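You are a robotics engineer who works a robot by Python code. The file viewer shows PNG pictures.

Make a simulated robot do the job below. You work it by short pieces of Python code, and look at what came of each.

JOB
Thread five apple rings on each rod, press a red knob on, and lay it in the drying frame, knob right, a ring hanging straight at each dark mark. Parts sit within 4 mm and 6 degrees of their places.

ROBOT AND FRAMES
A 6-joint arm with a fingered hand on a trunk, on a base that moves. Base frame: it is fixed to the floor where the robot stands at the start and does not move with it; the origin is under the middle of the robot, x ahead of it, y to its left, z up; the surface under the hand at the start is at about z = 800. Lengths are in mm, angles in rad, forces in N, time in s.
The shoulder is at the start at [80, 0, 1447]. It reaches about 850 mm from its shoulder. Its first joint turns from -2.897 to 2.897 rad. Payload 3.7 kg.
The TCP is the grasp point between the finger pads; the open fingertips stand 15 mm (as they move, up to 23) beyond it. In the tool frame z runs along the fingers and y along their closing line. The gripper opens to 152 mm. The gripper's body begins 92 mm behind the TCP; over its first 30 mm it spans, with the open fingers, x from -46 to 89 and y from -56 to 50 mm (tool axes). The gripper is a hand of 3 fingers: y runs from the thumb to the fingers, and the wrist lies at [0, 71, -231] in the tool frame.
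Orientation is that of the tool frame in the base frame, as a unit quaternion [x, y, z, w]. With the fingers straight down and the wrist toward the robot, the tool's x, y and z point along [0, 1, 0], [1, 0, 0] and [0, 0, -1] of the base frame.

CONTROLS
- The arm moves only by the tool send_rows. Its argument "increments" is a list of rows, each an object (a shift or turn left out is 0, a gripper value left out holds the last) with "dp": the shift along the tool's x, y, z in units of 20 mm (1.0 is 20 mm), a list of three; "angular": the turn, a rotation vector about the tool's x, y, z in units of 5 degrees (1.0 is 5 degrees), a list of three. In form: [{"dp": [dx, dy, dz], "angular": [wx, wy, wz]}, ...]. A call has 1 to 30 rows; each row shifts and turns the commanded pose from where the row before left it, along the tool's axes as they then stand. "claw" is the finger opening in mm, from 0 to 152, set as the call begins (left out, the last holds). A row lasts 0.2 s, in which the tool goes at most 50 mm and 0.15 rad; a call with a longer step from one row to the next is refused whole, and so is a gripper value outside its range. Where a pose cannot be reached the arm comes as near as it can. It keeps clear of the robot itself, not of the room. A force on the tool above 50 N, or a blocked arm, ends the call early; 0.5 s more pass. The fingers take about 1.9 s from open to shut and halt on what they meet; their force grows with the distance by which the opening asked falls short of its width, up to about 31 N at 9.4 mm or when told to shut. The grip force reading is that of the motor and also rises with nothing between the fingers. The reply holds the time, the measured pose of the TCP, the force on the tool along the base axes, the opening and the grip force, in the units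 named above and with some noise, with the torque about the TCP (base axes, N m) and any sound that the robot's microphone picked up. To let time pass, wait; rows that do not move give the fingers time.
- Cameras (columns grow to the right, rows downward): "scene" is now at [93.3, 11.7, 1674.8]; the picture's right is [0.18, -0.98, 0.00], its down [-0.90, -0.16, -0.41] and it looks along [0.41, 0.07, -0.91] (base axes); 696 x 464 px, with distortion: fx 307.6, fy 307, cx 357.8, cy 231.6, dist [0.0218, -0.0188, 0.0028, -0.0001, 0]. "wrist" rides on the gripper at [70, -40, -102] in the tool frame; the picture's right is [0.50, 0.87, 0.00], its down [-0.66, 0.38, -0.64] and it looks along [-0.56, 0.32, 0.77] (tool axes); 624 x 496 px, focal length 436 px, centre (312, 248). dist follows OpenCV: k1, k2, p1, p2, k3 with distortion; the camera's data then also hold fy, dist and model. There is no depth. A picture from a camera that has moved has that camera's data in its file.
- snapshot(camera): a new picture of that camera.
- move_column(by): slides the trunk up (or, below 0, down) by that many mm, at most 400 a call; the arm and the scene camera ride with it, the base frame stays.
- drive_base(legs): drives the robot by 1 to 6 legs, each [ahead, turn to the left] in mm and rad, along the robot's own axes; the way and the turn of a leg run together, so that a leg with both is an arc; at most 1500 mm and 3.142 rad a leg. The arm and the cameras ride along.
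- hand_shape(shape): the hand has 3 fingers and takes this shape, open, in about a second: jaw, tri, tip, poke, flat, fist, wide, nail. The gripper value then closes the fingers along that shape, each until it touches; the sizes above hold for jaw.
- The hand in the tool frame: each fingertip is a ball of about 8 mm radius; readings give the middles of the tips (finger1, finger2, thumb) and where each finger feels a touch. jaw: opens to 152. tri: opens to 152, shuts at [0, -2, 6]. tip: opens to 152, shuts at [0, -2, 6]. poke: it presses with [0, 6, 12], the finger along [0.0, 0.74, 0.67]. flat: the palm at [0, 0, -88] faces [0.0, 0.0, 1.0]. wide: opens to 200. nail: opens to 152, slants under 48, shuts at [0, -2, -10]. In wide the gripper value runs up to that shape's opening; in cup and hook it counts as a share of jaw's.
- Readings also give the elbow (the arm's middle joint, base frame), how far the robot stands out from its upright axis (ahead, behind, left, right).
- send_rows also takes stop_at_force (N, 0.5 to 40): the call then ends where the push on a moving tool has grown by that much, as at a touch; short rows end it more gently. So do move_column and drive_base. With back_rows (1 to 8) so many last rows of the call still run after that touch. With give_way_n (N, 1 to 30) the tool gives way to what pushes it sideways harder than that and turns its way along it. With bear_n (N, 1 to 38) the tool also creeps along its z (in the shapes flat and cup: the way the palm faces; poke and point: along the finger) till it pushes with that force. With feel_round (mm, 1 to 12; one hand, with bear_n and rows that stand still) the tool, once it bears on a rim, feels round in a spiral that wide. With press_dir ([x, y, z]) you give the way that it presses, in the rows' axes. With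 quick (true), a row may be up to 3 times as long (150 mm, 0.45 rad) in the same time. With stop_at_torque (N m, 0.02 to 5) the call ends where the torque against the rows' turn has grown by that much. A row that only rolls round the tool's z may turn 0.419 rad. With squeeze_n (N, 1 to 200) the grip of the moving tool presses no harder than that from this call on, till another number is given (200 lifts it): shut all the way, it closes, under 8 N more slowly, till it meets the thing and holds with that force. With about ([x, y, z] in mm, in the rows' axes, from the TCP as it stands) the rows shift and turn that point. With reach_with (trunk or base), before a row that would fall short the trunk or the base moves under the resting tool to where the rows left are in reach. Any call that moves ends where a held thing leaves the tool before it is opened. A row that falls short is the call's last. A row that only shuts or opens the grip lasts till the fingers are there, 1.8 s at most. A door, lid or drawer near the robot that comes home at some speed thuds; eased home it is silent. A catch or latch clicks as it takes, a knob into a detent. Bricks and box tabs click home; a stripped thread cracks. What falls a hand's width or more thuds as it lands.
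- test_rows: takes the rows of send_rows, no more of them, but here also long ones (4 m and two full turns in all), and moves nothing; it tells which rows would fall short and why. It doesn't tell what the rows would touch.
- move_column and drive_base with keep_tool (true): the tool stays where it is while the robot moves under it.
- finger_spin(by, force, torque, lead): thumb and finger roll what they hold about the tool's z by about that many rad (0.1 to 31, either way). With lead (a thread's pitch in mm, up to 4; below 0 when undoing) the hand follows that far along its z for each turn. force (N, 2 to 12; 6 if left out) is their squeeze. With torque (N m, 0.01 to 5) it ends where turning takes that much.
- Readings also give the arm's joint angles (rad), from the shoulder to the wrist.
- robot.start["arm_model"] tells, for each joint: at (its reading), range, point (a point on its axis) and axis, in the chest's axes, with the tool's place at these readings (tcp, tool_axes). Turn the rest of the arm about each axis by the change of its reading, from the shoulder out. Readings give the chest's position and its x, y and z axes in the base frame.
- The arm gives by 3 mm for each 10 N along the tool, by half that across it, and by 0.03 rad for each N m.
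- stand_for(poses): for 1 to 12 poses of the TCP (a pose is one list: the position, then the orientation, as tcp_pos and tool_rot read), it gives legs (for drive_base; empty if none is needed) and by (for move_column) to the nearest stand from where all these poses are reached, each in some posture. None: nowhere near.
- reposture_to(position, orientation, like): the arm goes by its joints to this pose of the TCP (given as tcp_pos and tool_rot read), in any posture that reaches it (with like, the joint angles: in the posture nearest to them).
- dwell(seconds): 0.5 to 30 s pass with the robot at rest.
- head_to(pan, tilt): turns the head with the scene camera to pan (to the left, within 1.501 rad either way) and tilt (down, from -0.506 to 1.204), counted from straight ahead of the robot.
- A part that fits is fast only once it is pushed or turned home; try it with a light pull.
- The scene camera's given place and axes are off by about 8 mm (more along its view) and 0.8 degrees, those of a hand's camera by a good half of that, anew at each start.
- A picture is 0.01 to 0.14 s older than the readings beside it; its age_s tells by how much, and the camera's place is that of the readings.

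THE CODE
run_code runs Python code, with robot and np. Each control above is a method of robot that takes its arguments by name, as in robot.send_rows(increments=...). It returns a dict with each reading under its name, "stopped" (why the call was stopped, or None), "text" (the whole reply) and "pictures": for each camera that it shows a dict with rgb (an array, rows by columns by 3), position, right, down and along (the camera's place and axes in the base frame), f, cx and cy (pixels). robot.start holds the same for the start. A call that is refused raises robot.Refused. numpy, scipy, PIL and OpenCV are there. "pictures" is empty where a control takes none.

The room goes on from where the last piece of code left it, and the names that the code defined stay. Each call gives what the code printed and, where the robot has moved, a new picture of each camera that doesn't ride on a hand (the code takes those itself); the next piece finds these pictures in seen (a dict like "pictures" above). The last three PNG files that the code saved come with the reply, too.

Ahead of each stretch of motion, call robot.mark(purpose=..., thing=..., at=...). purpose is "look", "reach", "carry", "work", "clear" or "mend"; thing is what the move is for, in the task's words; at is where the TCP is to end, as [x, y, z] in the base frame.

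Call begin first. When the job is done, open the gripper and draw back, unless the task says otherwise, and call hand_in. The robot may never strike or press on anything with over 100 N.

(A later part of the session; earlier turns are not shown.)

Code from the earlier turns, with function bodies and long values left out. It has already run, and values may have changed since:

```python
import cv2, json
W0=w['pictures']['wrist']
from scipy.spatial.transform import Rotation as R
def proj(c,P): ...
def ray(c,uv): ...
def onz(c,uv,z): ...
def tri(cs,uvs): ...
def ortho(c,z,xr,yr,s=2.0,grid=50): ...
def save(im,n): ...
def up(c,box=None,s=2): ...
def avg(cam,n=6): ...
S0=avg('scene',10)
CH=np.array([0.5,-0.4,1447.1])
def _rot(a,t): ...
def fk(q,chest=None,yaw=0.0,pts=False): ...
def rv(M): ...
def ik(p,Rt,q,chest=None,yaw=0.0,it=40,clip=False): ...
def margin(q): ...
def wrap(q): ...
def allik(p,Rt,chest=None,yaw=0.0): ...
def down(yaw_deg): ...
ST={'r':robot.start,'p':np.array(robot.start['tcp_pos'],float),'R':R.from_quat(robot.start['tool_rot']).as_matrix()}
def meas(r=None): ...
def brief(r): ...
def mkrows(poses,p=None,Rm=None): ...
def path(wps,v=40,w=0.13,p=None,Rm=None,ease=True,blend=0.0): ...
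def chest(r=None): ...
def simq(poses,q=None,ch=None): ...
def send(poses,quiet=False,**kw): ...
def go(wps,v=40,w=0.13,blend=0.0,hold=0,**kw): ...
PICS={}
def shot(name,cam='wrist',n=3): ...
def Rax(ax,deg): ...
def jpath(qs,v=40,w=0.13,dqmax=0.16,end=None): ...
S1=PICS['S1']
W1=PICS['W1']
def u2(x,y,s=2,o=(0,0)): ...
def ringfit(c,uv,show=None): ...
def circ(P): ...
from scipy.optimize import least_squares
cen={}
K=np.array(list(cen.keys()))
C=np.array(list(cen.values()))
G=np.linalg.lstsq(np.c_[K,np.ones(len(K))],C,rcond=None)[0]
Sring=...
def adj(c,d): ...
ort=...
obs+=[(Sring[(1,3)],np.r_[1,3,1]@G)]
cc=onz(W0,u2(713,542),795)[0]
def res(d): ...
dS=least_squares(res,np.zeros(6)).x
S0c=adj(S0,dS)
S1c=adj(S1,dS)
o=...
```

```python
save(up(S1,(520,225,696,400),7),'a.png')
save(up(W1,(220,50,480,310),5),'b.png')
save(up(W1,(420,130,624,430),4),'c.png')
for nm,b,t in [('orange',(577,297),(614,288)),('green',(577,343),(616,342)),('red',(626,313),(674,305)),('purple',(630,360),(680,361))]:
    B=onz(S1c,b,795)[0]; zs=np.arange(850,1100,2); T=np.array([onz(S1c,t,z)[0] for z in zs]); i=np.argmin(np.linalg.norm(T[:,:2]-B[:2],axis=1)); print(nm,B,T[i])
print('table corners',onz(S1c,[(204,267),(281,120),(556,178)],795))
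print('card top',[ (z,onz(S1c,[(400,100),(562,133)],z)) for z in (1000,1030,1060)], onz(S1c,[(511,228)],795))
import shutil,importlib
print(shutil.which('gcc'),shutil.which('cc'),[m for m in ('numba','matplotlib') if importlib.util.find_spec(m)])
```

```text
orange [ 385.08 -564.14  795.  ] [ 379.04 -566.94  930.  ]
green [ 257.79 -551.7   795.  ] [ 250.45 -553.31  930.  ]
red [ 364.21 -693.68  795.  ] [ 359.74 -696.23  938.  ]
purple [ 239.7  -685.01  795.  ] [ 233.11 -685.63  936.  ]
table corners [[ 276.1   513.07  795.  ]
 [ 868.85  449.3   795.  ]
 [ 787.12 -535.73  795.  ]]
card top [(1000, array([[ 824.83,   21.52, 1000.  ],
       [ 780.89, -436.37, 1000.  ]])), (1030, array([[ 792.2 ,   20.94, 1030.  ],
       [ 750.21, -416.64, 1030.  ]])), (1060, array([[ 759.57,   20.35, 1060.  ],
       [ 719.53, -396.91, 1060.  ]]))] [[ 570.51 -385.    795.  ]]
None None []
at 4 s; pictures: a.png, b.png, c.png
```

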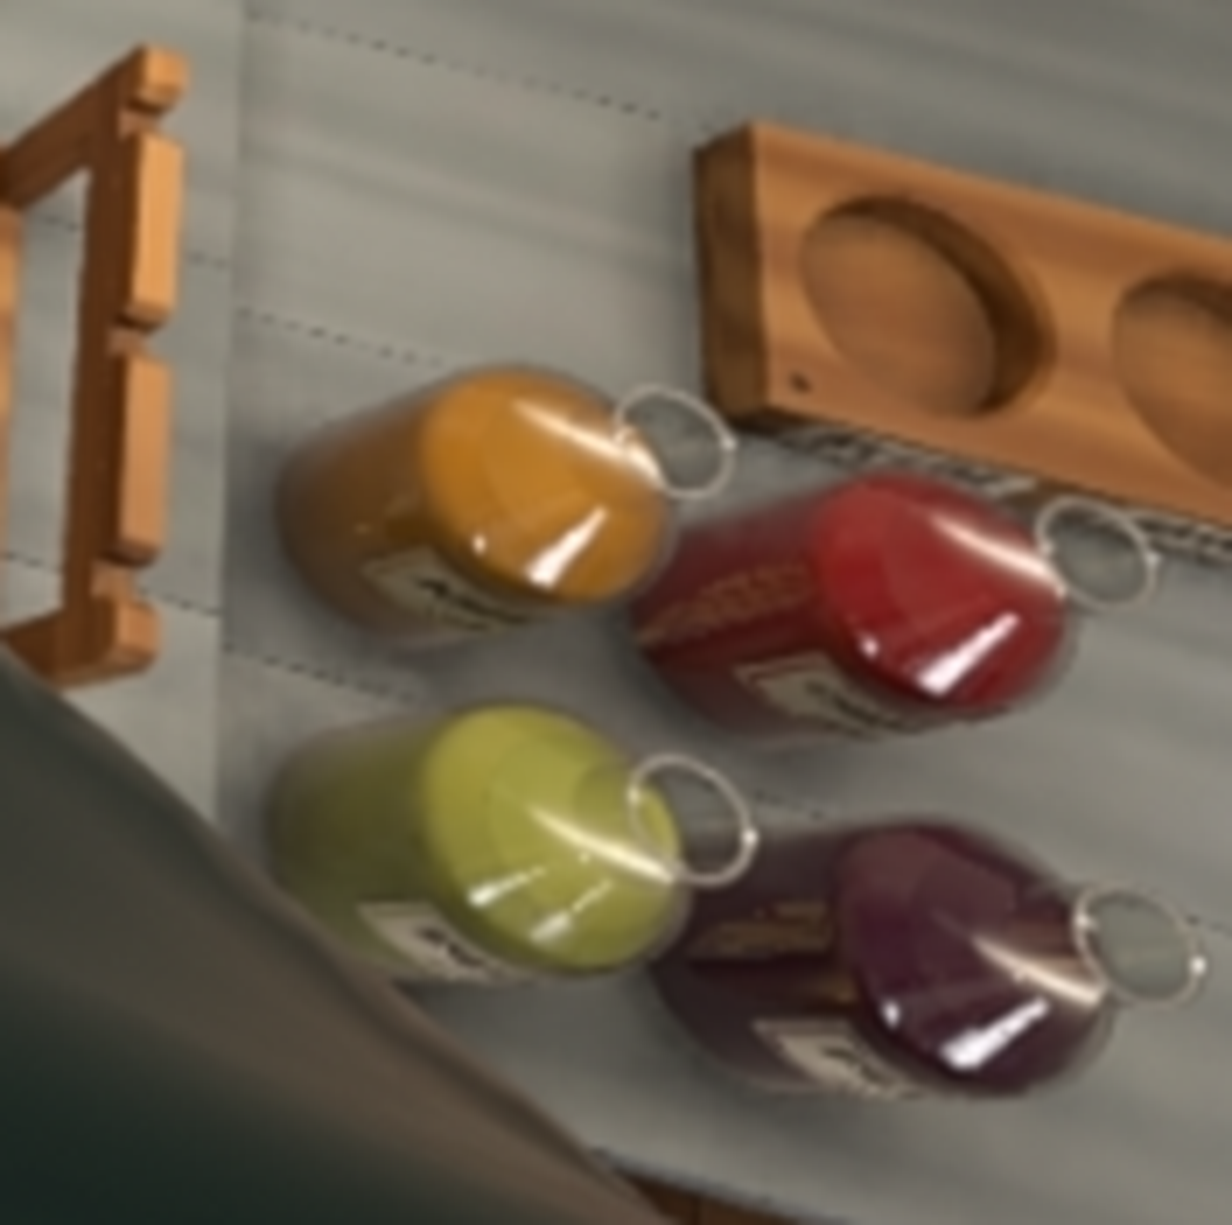

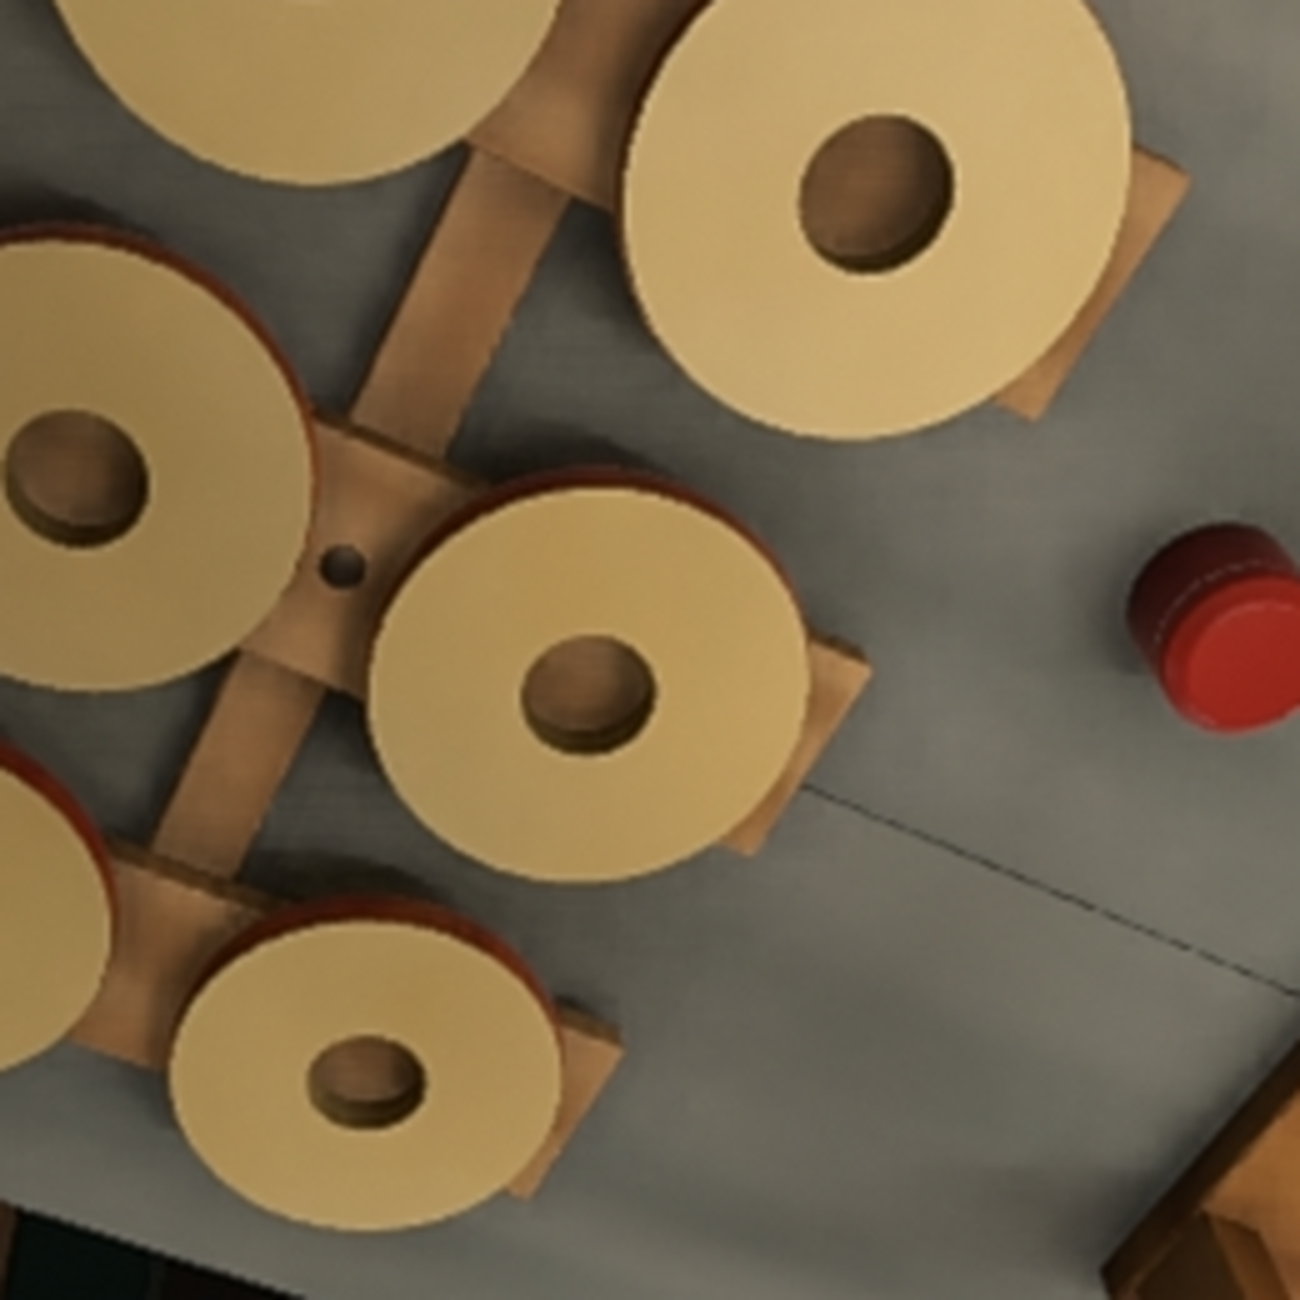

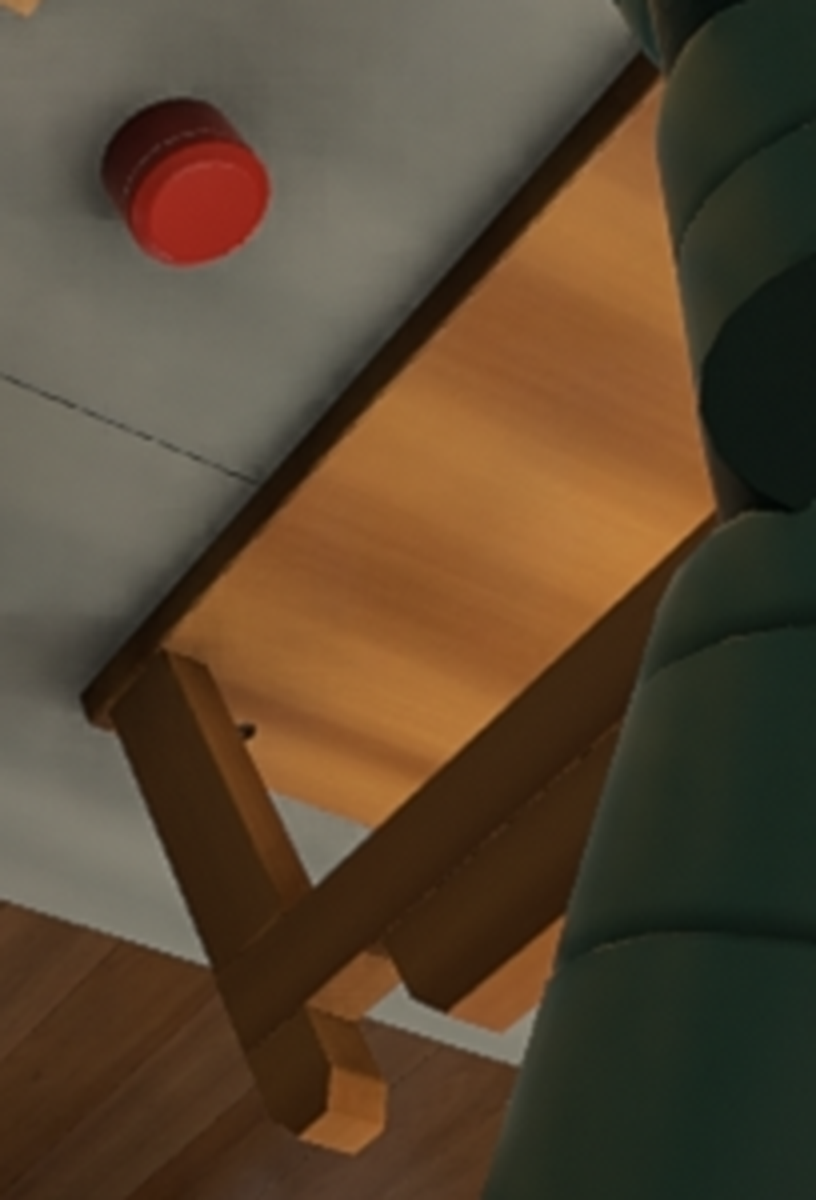

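```python
YAW=-5.7
EU=np.array([np.sin(np.radians(YAW)),-np.cos(np.radians(YAW)),0])   # along the rods, to the right
EV=np.array([np.cos(np.radians(YAW)),np.sin(np.radians(YAW)),0])    # away from the robot
EZ=np.array([0,0,1.])
def uvz(P): P=np.asarray(P,float); return np.stack([P@EU,P@EV,P@EZ],-1)
def B(u,v,z): return u*EU+v*EV+z*EZ
def onpl(c,uv,n,d):
    r=ray(c,uv); t=(d-c['position']@n)/(r@n); return c['position']+r*t[:,None]
o=(420,130); f=lambda x,y:u2(x,y,4,o)
print('board corner bottom',uvz(onz(W1,f(82,697),795)))
for z in (801,803,805):
    print(z,'board corner top',uvz(onz(W1,[f(95,724),f(660,75)],z)),'post',uvz(onz(W1,[f(113,708),f(162,650),f(207,663)],z)))
u0=uvz(onz(W1,[f(113,708),f(162,650)],803))[:,0].mean()
for nm,pt in [('bar bottom',(215,968)),('bar bottom2',(712,513)),('bar top',(245,1050)),('notch near',(308,1005)),('notch far',(380,945)),('cheek near top',(330,1068)),('cheek near top2',(328,1105)),('top outer',(300,1137)),('outer ch',(272,1112)),('far cheek',(412,997)),('far cheek top',(447,1012)),('notch bottom line',(617,722))]:
    print(nm,uvz(onpl(W1,f(*pt),EU,u0))[0])
for nm,pt,z in [('notch inner',(360,1020),905),('top inner',(385,1128),930)]: print(nm,uvz(onz(W1,f(*pt),z))[0])
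print('W0 far post',uvz(onz(W0,[u2(310,678),u2(366,700),u2(386,703)],803)),uvz(onz(W0,[u2(388,687)],795)))
print('rings',uvz(np.array([np.r_[k,1]@G for k in [(0,0),(0,4),(2,0),(2,4)]])))
o=(520,225); f=lambda x,y:u2(x,y,7,o)
for z in (925,930,935):
    print(z,uvz(onz(S1c,[f(150,47),f(186,60),f(178,95),f(140,88),f(138,135),f(182,148),f(165,320),f(123,312),f(123,355),f(166,365),f(160,545),f(118,538),f(112,597),f(155,605),f(152,650)],z))[:,:2].round().tolist())
print('cross bar',uvz(onz(W1,[u2(470,150,5,(220,50)),u2(565,200,5,(220,50)),u2(355,412,5,(220,50))],803)))
```

```text
board corner bottom [[ 51.45 299.51 795.  ]]
801 board corner top [[ 55.45 296.93 801.  ]
 [ 54.38 493.86 801.  ]] post [[ 56.39 303.55 801.  ]
 [ 55.9  325.13 801.  ]
 [ 69.24 326.3  801.  ]]
803 board corner top [[ 53.79 298.28 803.  ]
 [ 52.73 494.01 803.  ]] post [[ 54.73 304.86 803.  ]
 [ 54.24 326.31 803.  ]
 [ 67.51 327.47 803.  ]]
805 board corner top [[ 52.14 299.62 805.  ]
 [ 51.08 494.16 805.  ]] post [[ 53.07 306.17 805.  ]
 [ 52.59 327.48 805.  ]
 [ 65.77 328.64 805.  ]]
bar bottom [ 54.49 303.46 884.77]
bar bottom2 [ 54.49 443.27 888.13]
bar top [ 54.49 302.53 905.4 ]
notch near [ 54.49 321.7  907.53]
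notch far [ 54.49 343.07 908.36]
cheek near top [ 54.49 320.23 921.56]
cheek near top2 [ 54.49 316.2  927.36]
top outer [ 54.49 306.93 928.72]
outer ch [ 54.49 302.88 920.51]
far cheek [ 54.49 344.08 921.54]
far cheek top [ 54.49 349.23 928.61]
notch bottom line [ 54.49 407.29 906.86]
notch inner [ 71.03 319.92 905.  ]
top inner [ 66.59 317.35 930.  ]
W0 far post [[ 55.29 517.81 803.  ]
 [ 55.48 542.28 803.  ]
 [ 52.52 549.89 803.  ]] [[ 52.79 549.11 795.  ]]
rings [[-461.94  470.31  820.  ]
 [-118.15  471.17  820.  ]
 [-461.9   298.86  820.  ]
 [-118.12  299.73  820.  ]]
925 [[352.0, 542.0], [365.0, 540.0], [363.0, 525.0], [350.0, 524.0], [350.0, 504.0], [366.0, 503.0], [362.0, 433.0], [348.0, 432.0], [349.0, 416.0], [363.0, 416.0], [364.0, 350.0], [350.0, 349.0], [349.0, 328.0], [363.0, 329.0], [363.0, 314.0]]
930 [[350.0, 539.0], [363.0, 537.0], [361.0, 522.0], [347.0, 521.0], [347.0, 501.0], [363.0, 500.0], [360.0, 431.0], [345.0, 430.0], [346.0, 414.0], [361.0, 414.0], [362.0, 349.0], [348.0, 347.0], [347.0, 326.0], [361.0, 328.0], [361.0, 312.0]]
935 [[347.0, 536.0], [360.0, 534.0], [358.0, 519.0], [345.0, 518.0], [345.0, 498.0], [360.0, 497.0], [357.0, 429.0], [343.0, 428.0], [344.0, 411.0], [358.0, 412.0], [359.0, 347.0], [345.0, 345.0], [345.0, 325.0], [358.0, 326.0], [358.0, 311.0]]
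cross bar [[-169.    448.54  803.  ]
 [-153.34  448.14  803.  ]
 [-168.07  405.92  803.  ]]
at 4 s; pictures: none, as the robot has not moved
```

```python
o=(300,0); f=lambda x,y:u2(x,y,4,o)
print('support base',uvz(onz(W0,[f(296,463),f(206,570),f(600,685)],795)))
for z in (824,828,832): print(z,'support top',uvz(onz(W0,[f(318,542),f(222,668),f(308,728),f(415,615),f(500,695),f(665,800),f(1003,1048),f(900,1120)],z)).round(1).tolist())
print('rods',uvz(onz(W0,[f(150,985),f(380,1115),f(575,1225),f(842,275),f(500,622)],825)))
print('knobs',uvz(onz(W0,[f(1008,1272)],819)),uvz(onz(W1,[u2(941,361)],819)))
def thread_R(slope,skew,roll):
    """a: unit vector from handle to tip; tool z=-a; roll 0: tool y up, +: y toward robot"""
    s,k=np.radians([slope,skew]); a=np.cos(s)*(np.cos(k)*EU-np.sin(k)*EV)+np.sin(s)*EZ
    z=-a; upv=EZ-(EZ@a)*a; upv/=np.linalg.norm(upv); near=np.cross(upv,z)
    y=np.cos(np.radians(roll))*upv+np.sin(np.radians(roll))*near
    return np.stack([np.cross(y,z),y,z],1),a
for dz in (-100,-200,-300):
    ch=CH+[0,0,dz]; print('== trunk',dz)
    def show(nm,p,Rm):
        s=allik(np.array(p,float),Rm,ch)
        if s: print('  ',nm,s[0],round(margin(s[0]),2),'elbow',fk(s[0],ch,0,True)[2][3].round())
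        else: print('  ',nm,'--')
    for sk in (10,0):
      for roll in (0,30,60):
        Rm,a=thread_R(24,sk,roll); show(f'thread sk{sk} roll{roll}',B(61,513,917)+a*40,Rm)
    Rm,a=thread_R(24,10,45); show('pre',B(61,513,917)+a*170,Rm)
    Rm,a=thread_R(55,10,45); show('lift',B(-165,555,807)+a*320,Rm)
    for ps in (114.3,144.3,174.3):
        show(f'ring00 {ps}',B(-462,470,829),down(ps)); show(f'ring24 {ps}',B(-118,300,829),down(ps))
    show('rod1',B(-323,565,835),down(114.3)); show('rod3',B(-300,655,835),down(114.3)); show('rod3 174',B(-300,655,835),down(174.3))
    show('lay near',B(190,332,930),down(114.3));show('lay far',B(190,513,930),down(114.3))
```

```text
support base [[-187.32  541.28  795.  ]
 [-167.76  541.26  795.  ]
 [-187.53  600.98  795.  ]]
824 support top [[-188.8, 539.4, 824.0], [-168.3, 540.9, 824.0], [-167.9, 556.0, 824.0], [-188.4, 556.1, 824.0], [-186.4, 573.2, 824.0], [-187.8, 603.4, 824.0], [-187.0, 681.0, 824.0], [-168.0, 681.0, 824.0]]
828 support top [[-190.0, 537.8, 828.0], [-169.8, 539.3, 828.0], [-169.5, 554.0, 828.0], [-189.6, 554.1, 828.0], [-187.6, 570.9, 828.0], [-189.0, 600.5, 828.0], [-188.2, 676.5, 828.0], [-169.6, 676.5, 828.0]]
832 support top [[-191.1, 536.1, 832.0], [-171.4, 537.6, 832.0], [-171.1, 552.0, 832.0], [-190.8, 552.1, 832.0], [-188.8, 568.5, 832.0], [-190.2, 597.6, 832.0], [-189.4, 672.0, 832.0], [-171.2, 672.0, 832.0]]
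rods [[-121.06  565.6   825.  ]
 [-121.05  611.76  825.  ]
 [-121.09  655.96  825.  ]
 [-246.97  565.27  825.  ]
 [-194.29  565.02  825.  ]]
knobs [[-153.52  733.72  819.  ]] [[-24.41 435.8  819.  ]]
== trunk -100
   thread sk10 roll0 [ 0.72  0.6   0.    1.12  0.43 -1.9  -1.91] 0.1 elbow [ 247. -147. 1086.]
   thread sk10 roll30 [ 0.76  0.5   0.    1.28  0.61 -1.68 -2.29] 0.33 elbow [ 220. -134. 1064.]
   thread sk10 roll60 [ 0.81  0.43  0.    1.3   0.89 -1.48 -2.76] 0.24 elbow [ 201. -128. 1052.]
   thread sk0 roll0 [ 0.68  0.74  0.    0.86  0.39 -1.84 -2.1 ] 0.17 elbow [ 279. -163. 1120.]
   thread sk0 roll30 [ 0.73  0.63  0.    1.05  0.61 -1.67 -2.47] 0.33 elbow [ 251. -153. 1091.]
   thread sk0 roll60 [ 0.78  0.58  0.    1.05  0.92 -1.53 -2.93] 0.07 elbow [ 233. -152. 1080.]
   pre [ 0.99  0.72  0.    1.03  0.76 -1.7  -2.67] 0.31 elbow [ 218. -210. 1113.]
   lift [ 0.37  0.6   0.    1.97  0.13 -2.1  -2.21] -0.1 elbow [ 287.  -80. 1085.]
   ring00 114.3 --
   ring24 114.3 [-0.65 -0.12  0.    2.04 -0.75 -1.98 -1.63] 0.03 elbow [  76.   -4. 1004.]
   ring00 144.3 --
   ring24 144.3 [-0.64 -0.23  0.    2.13 -0.66 -1.64 -2.01] 0.37 elbow [  46.  -26. 1007.]
   ring00 174.3 --
   ring24 174.3 [-0.54 -0.32  0.    2.2  -0.41 -1.31 -2.52] 0.36 elbow [  17.  -38. 1012.]
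   rod1 --
   rod3 --
   rod3 174 --
   lay near [ 0.66  0.02  0.    2.31 -0.31 -1.68 -2.79] 0.21 elbow [ 113.  -26. 1007.]
   lay far [ 0.43  0.44  0.    1.67 -0.44 -1.56 -2.55] 0.45 elbow [ 243.  -75. 1054.]
== trunk -200
   thread sk10 roll0 [ 0.72  0.67  0.    1.39  0.51 -2.2  -1.74] -0.19 elbow [ 259. -158. 1000.]
   thread sk10 roll30 [ 0.76  0.57  0.    1.54  0.66 -1.95 -2.09] 0.06 elbow [ 235. -148.  979.]
   thread sk10 roll60 [ 0.81  0.49  0.    1.58  0.9  -1.7  -2.49] 0.31 elbow [ 213. -141.  964.]
   thread sk0 roll0 [ 0.68  0.77  0.    1.18  0.46 -2.16 -1.94] -0.16 elbow [ 284. -167. 1027.]
   thread sk0 roll30 [ 0.73  0.68  0.    1.34  0.66 -1.95 -2.26] 0.06 elbow [ 260. -161. 1003.]
   thread sk0 roll60 [ 0.78  0.61  0.    1.37  0.94 -1.74 -2.65] 0.26 elbow [ 240. -158.  988.]
   pre [ 0.99  0.79  0.    1.27  0.82 -1.92 -2.44] 0.09 elbow [ 227. -224. 1032.]
   lift [ 0.37  0.85  0.    1.98  0.16 -2.36 -2.16] -0.35 elbow [ 341. -101. 1048.]
   ring00 114.3 --
   ring24 114.3 [-0.65  0.01  0.    2.32 -0.94 -2.25 -1.99] -0.24 elbow [110.  22. 906.]
   ring00 144.3 --
   ring24 144.3 [-0.64 -0.1   0.    2.43 -0.73 -1.97 -2.29] 0.04 elbow [ 82.   1. 904.]
   ring00 174.3 [-0.86  0.91  0.    0.77 -0.58 -1.28 -2.13] 0.72 elbow [ 271.  220. 1066.]
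   ring24 174.3 [-0.54 -0.19  0.    2.51 -0.4  -1.72 -2.69] 0.05 elbow [ 56. -15. 905.]
   rod1 --
   rod3 --
   rod3 174 --
   lay near [ 0.66  0.28  0.    2.49 -0.36 -2.1  -2.94] -0.1 elbow [182. -79. 929.]
   lay far [ 0.43  0.6   0.    1.82 -0.45 -1.84 -2.68] 0.17 elbow [282. -93. 986.]
== trunk -300
   thread sk10 roll0 [ 0.72  0.81  0.    1.52  0.65 -2.43 -1.54] -0.42 elbow [ 284. -180.  938.]
   thread sk10 roll30 [ 0.76  0.73  0.    1.67  0.76 -2.16 -1.88] -0.16 elbow [ 263. -175.  915.]
   thread sk10 roll60 [ 0.81  0.64  0.    1.73  0.95 -1.88 -2.25] 0.12 elbow [ 240. -169.  895.]
   thread sk0 roll0 [ 0.68  0.9   0.    1.32  0.57 -2.39 -1.77] -0.39 elbow [ 304. -183.  962.]
   thread sk0 roll30 [ 0.73  0.81  0.    1.47  0.76 -2.16 -2.06] -0.15 elbow [ 283. -182.  938.]
   thread sk0 roll60 [ 0.78  0.74  0.    1.53  1.   -1.91 -2.4 ] 0.1 elbow [ 262. -180.  918.]
   pre [ 0.99  0.95  0.    1.36  0.9  -2.08 -2.23] -0.07 elbow [ 243. -249.  976.]
   lift [ 0.37  1.13  0.    1.89  0.19 -2.54 -2.11] -0.53 elbow [ 382. -117. 1032.]
   ring00 114.3 --
   ring24 114.3 [-0.65  0.27  0.    2.5  -1.35 -2.44 -2.56] -0.44 elbow [180.  75. 828.]
   ring00 144.3 [-0.88  1.16  0.    0.62 -0.7  -1.68 -1.75] 0.33 elbow [ 288.  251. 1042.]
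   ring24 144.3 [-0.64  0.21  0.    2.63 -0.98 -2.31 -2.75] -0.3 elbow [163.  62. 820.]
   ring00 174.3 [-0.86  0.97  0.    1.02 -0.55 -1.55 -2.3 ] 0.46 elbow [278. 228. 985.]
   ring24 174.3 [-0.54  0.15  0.    2.74 -0.5  -2.23 -2.95] -0.22 elbow [154.  43. 815.]
   rod1 [-0.6   1.14  0.    0.68 -0.72 -1.87 -1.6 ] 0.14 elbow [ 348.  182. 1035.]
   rod3 --
   rod3 174 [-0.43  1.11  0.    0.74 -0.35 -1.24 -2.61] 0.4 elbow [ 373.  132. 1028.]
   lay near [ 0.66  0.65  0.    2.54 -0.52 -2.49  3.1 ] -0.48 elbow [ 266. -145.  897.]
   lay far [ 0.43  0.82  0.    1.87 -0.5  -2.07 -2.81] -0.06 elbow [ 329. -115.  941.]
at 4 s; pictures: none, as the robot has not moved
```

```python
def tipr(gap): return gap/2+8
def tipz(gap): return 14-(tipr(gap)-46)**2/188.
FD=np.array([[0.866,0.5],[-0.866,0.5],[0,-1.]])
def spheres(q,ch,yw,gap):
    p,Rm,P,A=fk(q,ch,yw,True); S=[]
    for k,d in enumerate(FD):
        t=np.r_[d*tipr(gap),tipz(gap)]; b=np.r_[d*44,-85]
        for f in np.linspace(0,1,7): S.append((f'f{k}',p+Rm@(t+(b-t)*f),8+(3 if f>0 else 0)+3*f))
    for z in (-100,-125):
        for a in np.arange(0,6.28,0.785): S.append(('body',p+Rm@np.array([34*np.cos(a),34*np.sin(a),z]),18))
    S.append(('cam',p+Rm@np.array([70,-40,-108.]),24))
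    b=p+Rm@np.array([0,0,-141.])
    for f in np.linspace(0,1,4): S.append(('wrist',b+(P[5]-b)*f,50))
    for f in np.linspace(0,1,8): S.append(('fore',P[5]+(P[3]-P[5])*f,55 if f<0.9 else 65))
    return [s[0] for s in S],uvz(np.array([s[1] for s in S])),np.array([s[2] for s in S])
def dbox(X,lo,hi):
    d=np.maximum(np.array(lo)-X,X-np.array(hi)); return np.linalg.norm(np.maximum(d,0),axis=1)+np.minimum(d.max(1),0)
def dcap(X,a,b,r):
    a=np.array(a,float);b=np.array(b,float); t=np.clip((X-a)@(b-a)/((b-a)@(b-a)),0,1); return np.linalg.norm(X-a-t[:,None]*(b-a),axis=1)-r
def dcard(X):
    n=np.array([0,-np.cos(0.42),np.sin(0.42)]); e=np.array([0,np.sin(0.42),np.cos(0.42)]); Y=X-[0,612,795]
    return dbox(np.stack([X[:,0],Y@e,Y@n],1),(-92,0,-60),(330,300,0))
def dlane(X,v):
    rad=np.hypot(X[:,1]-v,X[:,2]-913.5)-35; ax=np.maximum(95-X[:,0],X[:,0]-319)
    return np.minimum(np.hypot(np.maximum(rad,0),np.maximum(ax,0))+np.minimum(np.maximum(rad,ax),0),dcap(X,(25,v,918.5),(380,v,918.5),14))
ENV={'table':lambda X:dbox(X,(-540,235,700),(1200,910,795)),
 'rack':lambda X:dbox(X,(-505,264,795),(-76,506,820)),
 'stand':lambda X:dbox(X,(-490,540,795),(-118,682,839)),
 'lwall':lambda X:dbox(X,(54,303,795),(68,544,929)),'rwall':lambda X:dbox(X,(346,303,795),(361,544,929)),
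 'card':dcard,'bottles':lambda X:dbox(X,(470,250,795),(720,500,985)),
 'backwall':lambda X:dbox(X,(-900,915,0),(1500,1100,2500))}
def check(poses,gap=None,q=None,ch=None,skip=(),verbose=True):
    sq=simq(poses,q,ch); c,yw=chest(); c=c if ch is None else ch
    gap=ST['r']['finger_gap'] if gap is None else gap; best={}
    for i,s in enumerate(sq):
        nm,X,rr=spheres(s[:7],c,yw,gap)
        for k,fn in ENV.items():
            if k in skip: continue
            d=fn(X)-rr; j=d.argmin()
            if k not in best or d[j]<best[k][0]: best[k]=(round(float(d[j])),nm[j],i)
    dq=np.abs(np.diff(sq[:,:7],axis=0)).max() if len(sq)>1 else 0
    if verbose: print('n',len(poses),'ikerr',sq[:,7].max().round(2),'margin',sq[:,8].min().round(2),'dq',round(dq,2),'qend',sq[-1,:7],{k:v for k,v in best.items() if v[0]<45})
    return sq
def qfor(p,Rm,ch=None,ref=None):
    c,yw=chest(); c=c if ch is None else ch
    s=allik(np.array(p,float),Rm,c,yw)
    return s[0] if s else None
DZ=-190; chL=chest()[0]+[0,0,DZ]
pre=B(-320,565,900); qpre=qfor(pre,down(174.3),chL); print(qpre)
qn=np.array(ST['r']['joint angles'])
ps=jpath([qn,qpre],w=0.14,dqmax=0.2); check(ps)
for i,(p,Rm) in enumerate(ps):
    cp=p+Rm@[70,-40,-102]; al=Rm@[-0.56,0.32,0.77]
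    if i%2==0: print(i,uvz(p).round(),'z',uvz(Rm[:,2]),'view centre',uvz(cp+al*(800-cp[2])/al[2]).round())
print(robot.test_rows(increments=mkrows(ps[:30]))['text'])
```

```text
[-0.55  0.8   0.    1.24 -0.4  -1.46 -2.57]
n 38 ikerr 0.0 margin 0.25 dq 0.13 qend [-0.55  0.8   0.    1.24 -0.4  -1.46 -2.57] {}
0 [-182.  465. 1022.] z [ 0.01  0.13 -0.99] view centre [-98. 339. 800.]
2 [-184.  502. 1028.] z [ 0.04  0.32 -0.95] view centre [-67. 438. 800.]
4 [-191.  537. 1039.] z [ 0.04  0.49 -0.87] view centre [-39. 538. 800.]
6 [-203.  567. 1054.] z [-0.    0.63 -0.78] view centre [-12. 650. 800.]
8 [-220.  592. 1070.] z [-0.07  0.74 -0.67] view centre [ 17. 792. 800.]
10 [-240.  611. 1087.] z [-0.16  0.81 -0.57] view centre [ 47. 995. 800.]
12 [-264.  624. 1103.] z [-0.28  0.84 -0.47] view centre [  77. 1342.  800.]
14 [-289.  630. 1115.] z [-0.4   0.82 -0.4 ] view centre [  94. 2126.  800.]
16 [-315.  630. 1125.] z [-0.52  0.77 -0.36] view centre [ -47. 5777.  800.]
18 [-338.  625. 1129.] z [-0.63  0.69 -0.36] view centre [  897. -7034.   800.]
20 [-358.  616. 1130.] z [-0.71  0.59 -0.38] view centre [  810. -2269.   800.]
22 [-373.  604. 1126.] z [-0.77  0.47 -0.44] view centre [ 1187. -1598.   800.]
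24 [-383.  592. 1119.] z [-0.78  0.35 -0.52] view centre [ 2426. -1900.   800.]
26 [-387.  580. 1110.] z [-0.75  0.23 -0.62] view centre [ 90769. -50323.    800.]
28 [-384.  570. 1100.] z [-0.68  0.13 -0.72] view centre [-2805.  1344.   800.]
30 [-375.  562. 1092.] z [-0.56  0.05 -0.82] view centre [-1429.   693.   800.]
32 [-362.  558. 1086.] z [-0.41 -0.   -0.91] view centre [-968.  525.  800.]
34 [-344.  559. 1085.] z [-0.24 -0.02 -0.97] view centre [-726.  465.  800.]
36 [-325.  563. 1088.] z [-0.05 -0.01 -1.  ] view centre [-568.  444.  800.]
every row is in reach
fingertips at the last pose, as now bent (base frame): [[520.0, 319.0, 1070.0], [626.0, 387.0, 1144.0], [658.0, 272.0, 1060.0]]
at 4 s; pictures: scene
```

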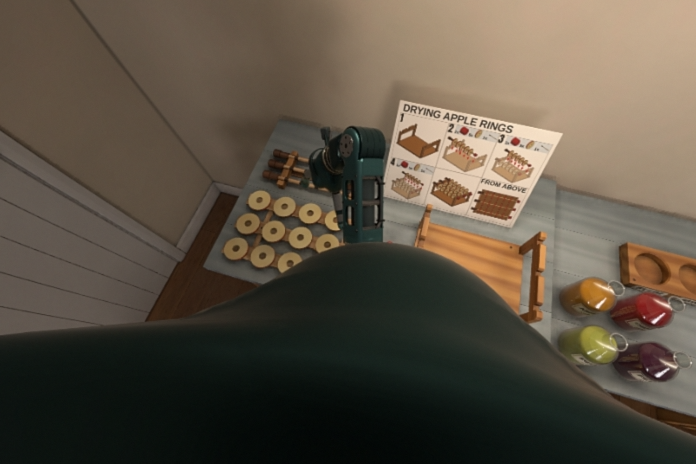

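```python
def camat(p,Rm):
    W=PICS['W0']; p0,Rw=np.array([518.8,132.6,922.6]),R.from_quat([0.707,0.707,0,-0.001]).as_matrix()
    c={k:W[k] for k in ('f','cx','cy')}; c['position']=p+Rm@np.array([70,-40,-102.])
    for k in ('right','down','along'): c[k]=Rm@Rw.T@W[k]
    return c
qm1=qn*0.72+qpre*0.28; qm1[5]=-1.96; qm1[4]=0.55
qm2=qn*0.35+qpre*0.65; qm2[5]=-1.96; qm2[4]=-0.4
ps=jpath([qn,qm1,qm2,qpre],w=0.14,dqmax=0.2); check(ps)
roi=[B(-220,740,805),B(-300,780,805),B(-153,733,810),B(-280,610,810),B(60,513,920)]
for i,(p,Rm) in enumerate(ps):
    if i%2==0: print(i,uvz(p).round(),'z',uvz(Rm[:,2]),proj(camat(p,Rm),roi).round().astype(int).tolist())
print(robot.test_rows(increments=mkrows(ps[:30]))['text'])
```

```text
n 37 ikerr 0.0 margin 0.05 dq 0.14 qend [-0.55  0.8   0.    1.24 -0.4  -1.46 -2.57] {}
0 [-182.  461. 1021.] z [ 0.    0.12 -0.99] [[539, -663], [438, -1201], [644, -488], [252, -328], [690, 229]]
2 [-187.  484. 1024.] z [ 0.02  0.26 -0.97] [[499, -329], [469, -633], [555, -199], [262, -203], [556, 314]]
4 [-198.  504. 1030.] z [-0.01  0.38 -0.92] [[456, -135], [458, -330], [486, -33], [259, -105], [450, 380]]
6 [-216.  521. 1038.] z [-0.08  0.48 -0.87] [[411, -5], [431, -142], [424, 79], [247, -26], [353, 441]]
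8 [-238.  532. 1046.] z [-0.18  0.54 -0.82] [[364, 91], [395, -11], [365, 162], [225, 41], [252, 504]]
10 [-259.  541. 1054.] z [-0.29  0.58 -0.76] [[304, 153], [344, 70], [295, 218], [183, 82], [125, 567]]
12 [-265.  562. 1061.] z [-0.33  0.63 -0.7 ] [[221, 153], [275, 79], [202, 219], [99, 50], [-67, 605]]
14 [-271.  576. 1067.] z [-0.37  0.65 -0.66] [[149, 136], [220, 73], [113, 201], [30, -12], [-365, 647]]
16 [-277.  583. 1070.] z [-0.42  0.63 -0.66] [[91, 102], [183, 59], [32, 162], [-5, -96], [-948, 680]]
18 [-279.  586. 1070.] z [-0.44  0.58 -0.69] [[58, 59], [167, 44], [-28, 103], [14, -175], [-2721, 611]]
20 [-277.  584. 1068.] z [-0.44  0.5  -0.74] [[56, 21], [171, 40], [-52, 37], [91, -209], [-148149, -17527]]
22 [-270.  578. 1065.] z [-0.39  0.42 -0.82] [[85, 5], [188, 55], [-29, -12], [190, -176], [5813, 2530]]
24 [-291.  571. 1068.] z [-0.44  0.3  -0.85] [[3, -31], [114, 51], [-143, -88], [159, -175], [1766, 1222]]
26 [-307.  563. 1070.] z [-0.45  0.19 -0.87] [[-83, -104], [36, 21], [-272, -231], [138, -192], [1055, 1093]]
28 [-318.  555. 1072.] z [-0.41  0.08 -0.91] [[-147, -211], [-32, -33], [-374, -445], [140, -209], [708, 1165]]
30 [-323.  551. 1074.] z [-0.33  0.01 -0.94] [[-159, -331], [-76, -105], [-374, -678], [168, -210], [412, 1421]]
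32 [-323.  552. 1078.] z [-0.23 -0.03 -0.97] [[-94, -411], [-79, -177], [-216, -789], [212, -184], [-94, 2232]]
34 [-322.  557. 1084.] z [-0.1  -0.03 -0.99] [[27, -405], [-33, -217], [22, -698], [257, -130], [-12660, 27764]]
36 [-320.  565. 1090.] z [ 0.  0. -1.] [[122, -346], [23, -214], [172, -550], [284, -76], [1901, -2100]]
every row is in reach
fingertips at the last pose, as now bent (base frame): [[499.0, 257.0, 1057.0], [613.0, 338.0, 1099.0], [634.0, 203.0, 1047.0]]
at 4 s; pictures: scene
```

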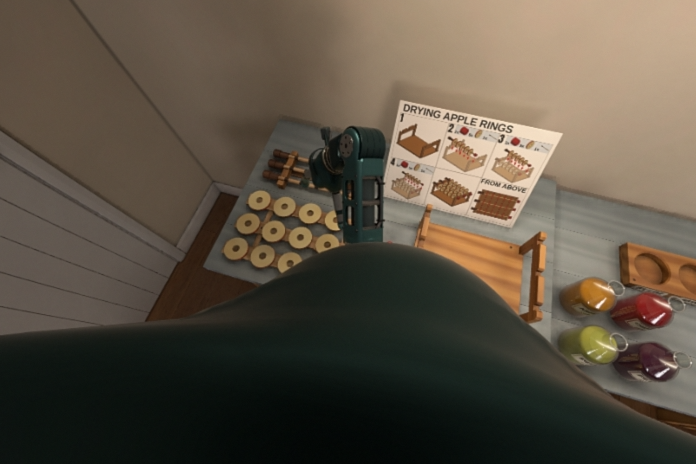

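```python
robot.mark(purpose='reach',thing='first rod',at=[float(x) for x in B(-320,565,835).round()])
send(ps[:10]); shot('W2'); REST=ps[10:]
save(up(PICS['W2']),'a.png')
```

```text
t 6.2 p [ 555.5  195.4 1051. ] dcmd [-1.34 -0.99  0.61] rot err deg [-0.16 -0.28 -0.01] F [0.0, -0.2, -0.5] gap 152.0 gf 0.2 stop None
   {"joints allow a turn about the tool's z of": [2.094, 0.0]}
at 6 s; pictures: scene, a.png
```

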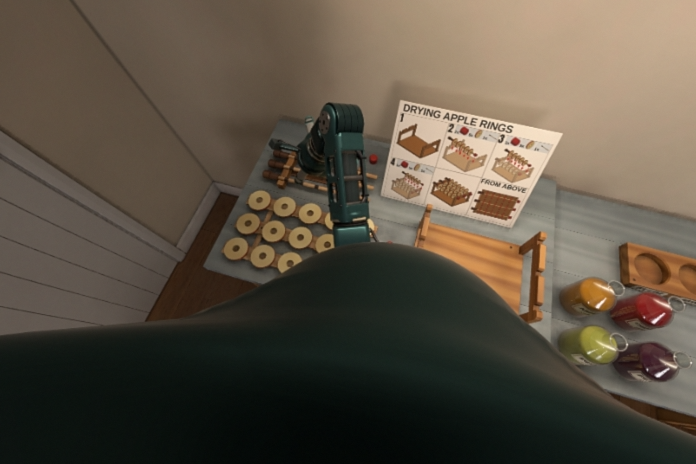

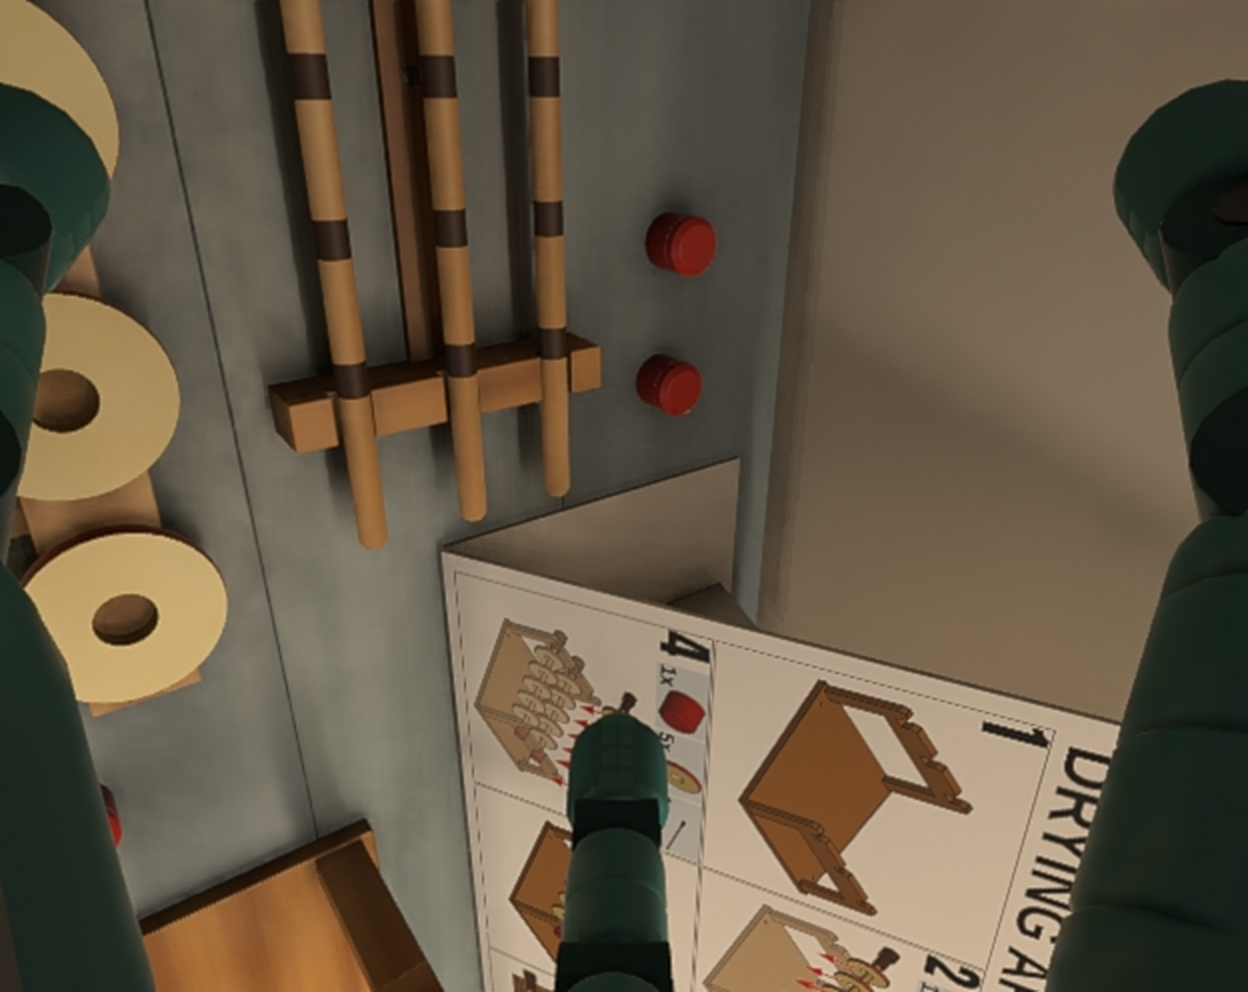

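```python
send(REST); shot('W3'); shot('S2','scene',6)
save(up(PICS['W3']),'a.png'); print(ST['r']['text'])
```

```text
t 11.9 p [ 593.6  261.4 1089.5] dcmd [-0.39 -0.9  -0.5 ] rot err deg [-0.23  0.25  0.02] F [0.3, 0.5, 0.7] gap 152.0 gf 0.1 stop None
   {"joints allow a turn about the tool's z of": [1.047, -0.349]}
clock: 11.9
tcp_pos: [593.6, 261.4, 1089.5]
tool_rot: [-0.671, 0.741, 0.0, -0.003]
ft_force: [0.3, 0.5, 0.7]
wrist_torque: [0.0, 0.0, 0.03]
finger_gap: 152.0
grasp_force: 0.1
shape: jaw
fingertips: [[72.3, 42.0, 6.2], [-72.3, 41.6, 6.6], [0.0, -84.0, 6.6]]
joint angles: [-0.546, 0.801, 0.0, 1.234, -0.401, -1.459, -2.571]
elbow: [310.4, 140.7, 1232.9]
joints allow a turn about the tool's z of: [1.047, -0.349]
trunk travel left (down, up): [-807.0, 33.0]
robot x, y, heading: [1.1, -0.0, -0.002]
stands out: [687.0, 268.0, 351.0, 304.0]
chest position: [0.4, -0.2, 1447.1]
chest axes: [[1.0, 0.0, 0.0], [0.0, 1.0, -0.0002], [0.0, 0.0002, 1.0]]
head pan, tilt: [0.182, 1.145]
at 12 s; pictures: scene, a.png
```

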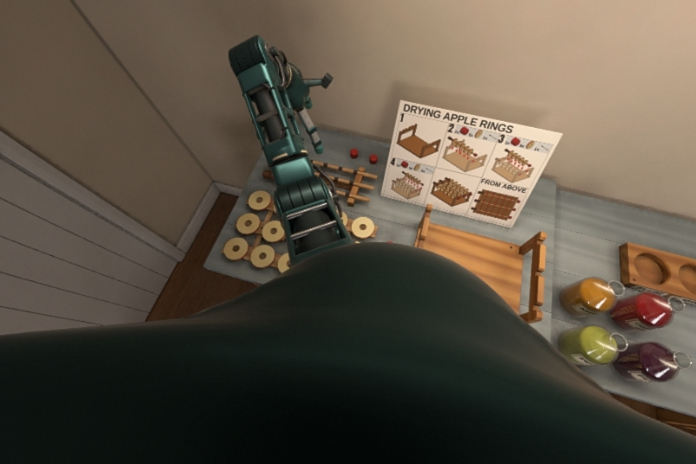

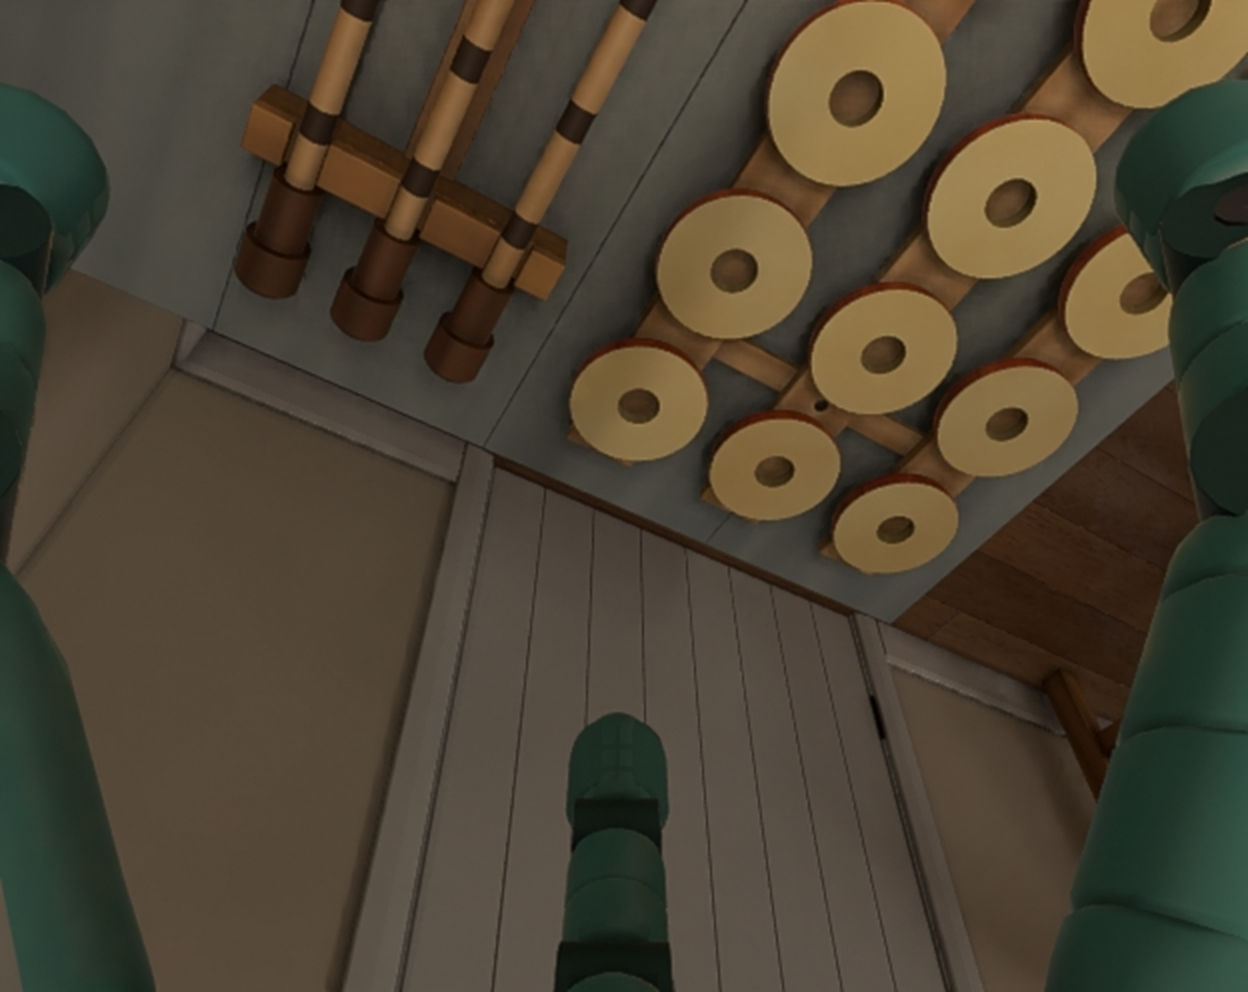

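```python
from scipy.ndimage import map_coordinates, gaussian_filter
HE=np.zeros(6)
def toolR(c):  # tool axes from the nominal camera axes
    Cn=np.stack([c['right'],c['down'],c['along']],1); return Cn@CT.T
_al=np.array([-70,40,96.]); 
Rw=np.array([[0,1,0],[1,0,0],[0,0,-1.]])
CT=np.mean([c['tcp'][1].T@np.stack([c['right'],c['down'],c['along']],1) for c in (PICS['W1'],PICS['W2'],PICS['W3'])],0)
U_,_,V_=np.linalg.svd(CT); CT=U_@V_; print(np.round(CT,4).tolist())
for k in ('W1','W2','W3'):
    c=PICS[k]; print(k,c['tcp'][1].T@(c['position']-c['tcp'][0]))
def cal(c,he=None,extra=None):
    he=HE if he is None else he
    Rt=toolR(c); d=np.r_[Rt@he[:3],Rt@he[3:]]
    if extra is not None: d=d+extra
    return adj(c,d)
def edges(c,P,Nrm,chan,rng=4,sign=-1,minstep=12):
    """P: 3D points, Nrm: 3D outward directions; finds the strongest step (sign) along the projected normal"""
    uv=proj(c,P); t=np.roll(uv,-1,0)-np.roll(uv,1,0); n=np.c_[t[:,1],-t[:,0]]; n/=np.linalg.norm(n,axis=1,keepdims=True)+1e-9
    n*=np.sign(((proj(c,P+Nrm*0.5)-uv)*n).sum(1))[:,None]
    s=np.arange(-rng,rng+.01,0.25); X=uv[:,None,:]+s[None,:,None]*n[:,None,:]
    val=map_coordinates(chan,[X[...,1],X[...,0]],order=1,mode='nearest'); g=np.gradient(val,axis=1)*4*sign
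    i=g.argmax(1); ok=(i>1)&(i<len(s)-2)&(g.max(1)>minstep/2)&(X[...,0].min(1)>1)&(X[...,0].max(1)<chan.shape[1]-2)&(X[...,1].min(1)>1)&(X[...,1].max(1)<chan.shape[0]-2)
    ii=np.clip(i,2,len(s)-3); r=np.arange(len(P)); a,b,d=g[r,ii-2],g[r,ii],g[r,ii+2]
    off=np.clip((a-d)/(2*(a-2*b+d)-1e-9),-1,1)*0.5
    return (uv+(s[ii]+off)[:,None]*n),ok
def green(c): return gaussian_filter(c['rgb'][...,1].astype(float),0.7)
def fingermask(c):
    im=c['rgb'].astype(int); m=((im[...,1]>im[...,0]+3)).astype(np.uint8)
    m=cv2.morphologyEx(m,cv2.MORPH_OPEN,np.ones((5,5),np.uint8)); return cv2.dilate(m,np.ones((9,9),np.uint8))>0
th=np.linspace(0,2*np.pi,48,endpoint=False); CIR=np.c_[np.cos(th),np.sin(th),0*th]
RC={(r,k):np.r_[r,k,1]@G for r in range(3) for k in range(5)}
def ringobs(c0,C,rng,he=None):
    c=cal(c0,he); ch=green(c); fm=fingermask(c); out=[]
    for rad,sg in ((35,-1),(11,1)):
        uv,ok=edges(c,C+rad*CIR,CIR,ch,rng,sg)
        ok&=~fm[np.clip(uv[:,1].astype(int),0,495),np.clip(uv[:,0].astype(int),0,623)]
        out.append(uv[ok])
    return out
views=['W0','W1','W2','W3']; keys=list(RC)
pts=[('W0',u2(713,541),'W2',u2(442,549)),('W0',u2(1052,729),'W2',u2(740,458)),('W0',u2(296,463,4,(300,0)),'W2',u2(268,386)),('W0',u2(1003,1048,4,(300,0)),'W2',u2(600,346)),('W0',u2(385,446),'W2',u2(201,681)),('W0',u2(385,446),'W1',u2(915,172))]
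x=np.r_[HE,820,35,11,np.concatenate([RC[k][:2] for k in keys]),np.zeros(24)]
for rng in (9,4,2.5):
    OB=[]
    for vi,v in enumerate(views):
        for j,k in enumerate(keys):
            C=np.r_[x[9+2*j:11+2*j],x[6]]
            if (C-PICS[v]['position'])@PICS[v]['along']<60: continue
            o_,i_=ringobs(PICS[v],C,rng,x[:6])
            if len(o_)>18: OB.append((vi,j,o_,i_))
    def res(x):
        cs=[cal(PICS[v],x[:6],x[39+6*i:45+6*i]) for i,v in enumerate(views)]; r=[]
        for vi,j,o_,i_ in OB:
            for uv,rad in ((o_,x[7]),(i_,x[8])):
                if len(uv): r.append((np.linalg.norm(onz(cs[vi],uv,x[6])[:,:2]-x[9+2*j:11+2*j],axis=1)-rad)/0.4)
        for a,ua,b,ub in pts:
            ca,cb=cs[views.index(a)],cs[views.index(b)]; da,db=ray(ca,ua)[0],ray(cb,ub)[0]; n=np.cross(da,db); r.append([(cb['position']-ca['position'])@n/np.linalg.norm(n)/0.4])
        e=x[39:].reshape(4,6); r+=[x[:3]/4,x[3:6]/0.008,(e[:,:3]/0.3).ravel(),(e[:,3:]/0.001).ravel(),(x[9:39]-np.concatenate([RC[k][:2] for k in keys]))/20]
        return np.concatenate(r)
    sol=least_squares(res,x,loss='soft_l1',x_scale=np.r_[1,1,1,.003,.003,.003,np.ones(33),np.tile([1,1,1,.003,.003,.003],4)]); x=sol.x
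    print(rng,len(OB),x[:3],np.degrees(x[3:6]),x[6:9],np.median(np.abs(sol.fun)))
cov=np.linalg.inv(sol.jac.T@sol.jac); print('sd',np.sqrt(np.diag(cov))[:9]*[1,1,1,57,57,57,1,1,1])
print(x[39:].reshape(4,6)*[1,1,1,57,57,57])
HE=x[:6].copy(); ZR=x[6]
RC={k:np.r_[x[9+2*j:11+2*j],ZR] for j,k in enumerate(keys)}
for k in keys: print(k,uvz(RC[k]))
```

```text
[[0.5007, -0.6627, -0.5569], [0.8656, 0.3832, 0.3223], [-0.0002, -0.6434, 0.7655]]
W1 [  71.66  -38.52 -102.37]
W2 [  69.28  -39.16 -101.26]
W3 [  68.74  -39.63 -104.46]
9 22 [ 3.38  0.47 -1.58] [ 0.07 -0.39  0.02] [821.2   35.3   10.82] 0.26627898736252487
4 22 [ 3.33  0.5  -1.62] [ 0.08 -0.38  0.01] [821.54  35.27  10.81] 0.26007060263473214
2.5 22 [ 3.36  0.47 -1.61] [ 0.07 -0.38  0.01] [821.53  35.27  10.81] 0.25658930352657094
sd [0.37 0.47 1.07 0.06 0.07 0.14 1.54 0.12 0.04]
[[ 0.4  -0.12 -0.03 -0.02 -0.04  0.09]
 [-0.18  0.33  0.21  0.04  0.04 -0.01]
 [-0.06  0.09  0.13  0.01  0.01  0.01]
 [-0.02 -0.26 -0.51 -0.1   0.01 -0.04]]
(0, 0) [-463.79  470.93  821.53]
(0, 1) [-377.33  470.98  821.53]
(0, 2) [-290.8   470.94  821.53]
(0, 3) [-204.26  471.25  821.53]
(0, 4) [-117.82  471.31  821.53]
(1, 0) [-463.62  384.62  821.53]
(1, 1) [-377.27  381.9   821.53]
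(1, 2) [-290.67  384.55  821.53]
(1, 3) [-204.19  384.74  821.53]
(1, 4) [-117.79  384.9   821.53]
(2, 0) [-463.42  298.26  821.53]
(2, 1) [-377.02  298.22  821.53]
(2, 2) [-290.53  298.16  821.53]
(2, 3) [-204.13  298.38  821.53]
(2, 4) [-117.72  298.5   821.53]
at 12 s; pictures: none, as the robot has not moved
```

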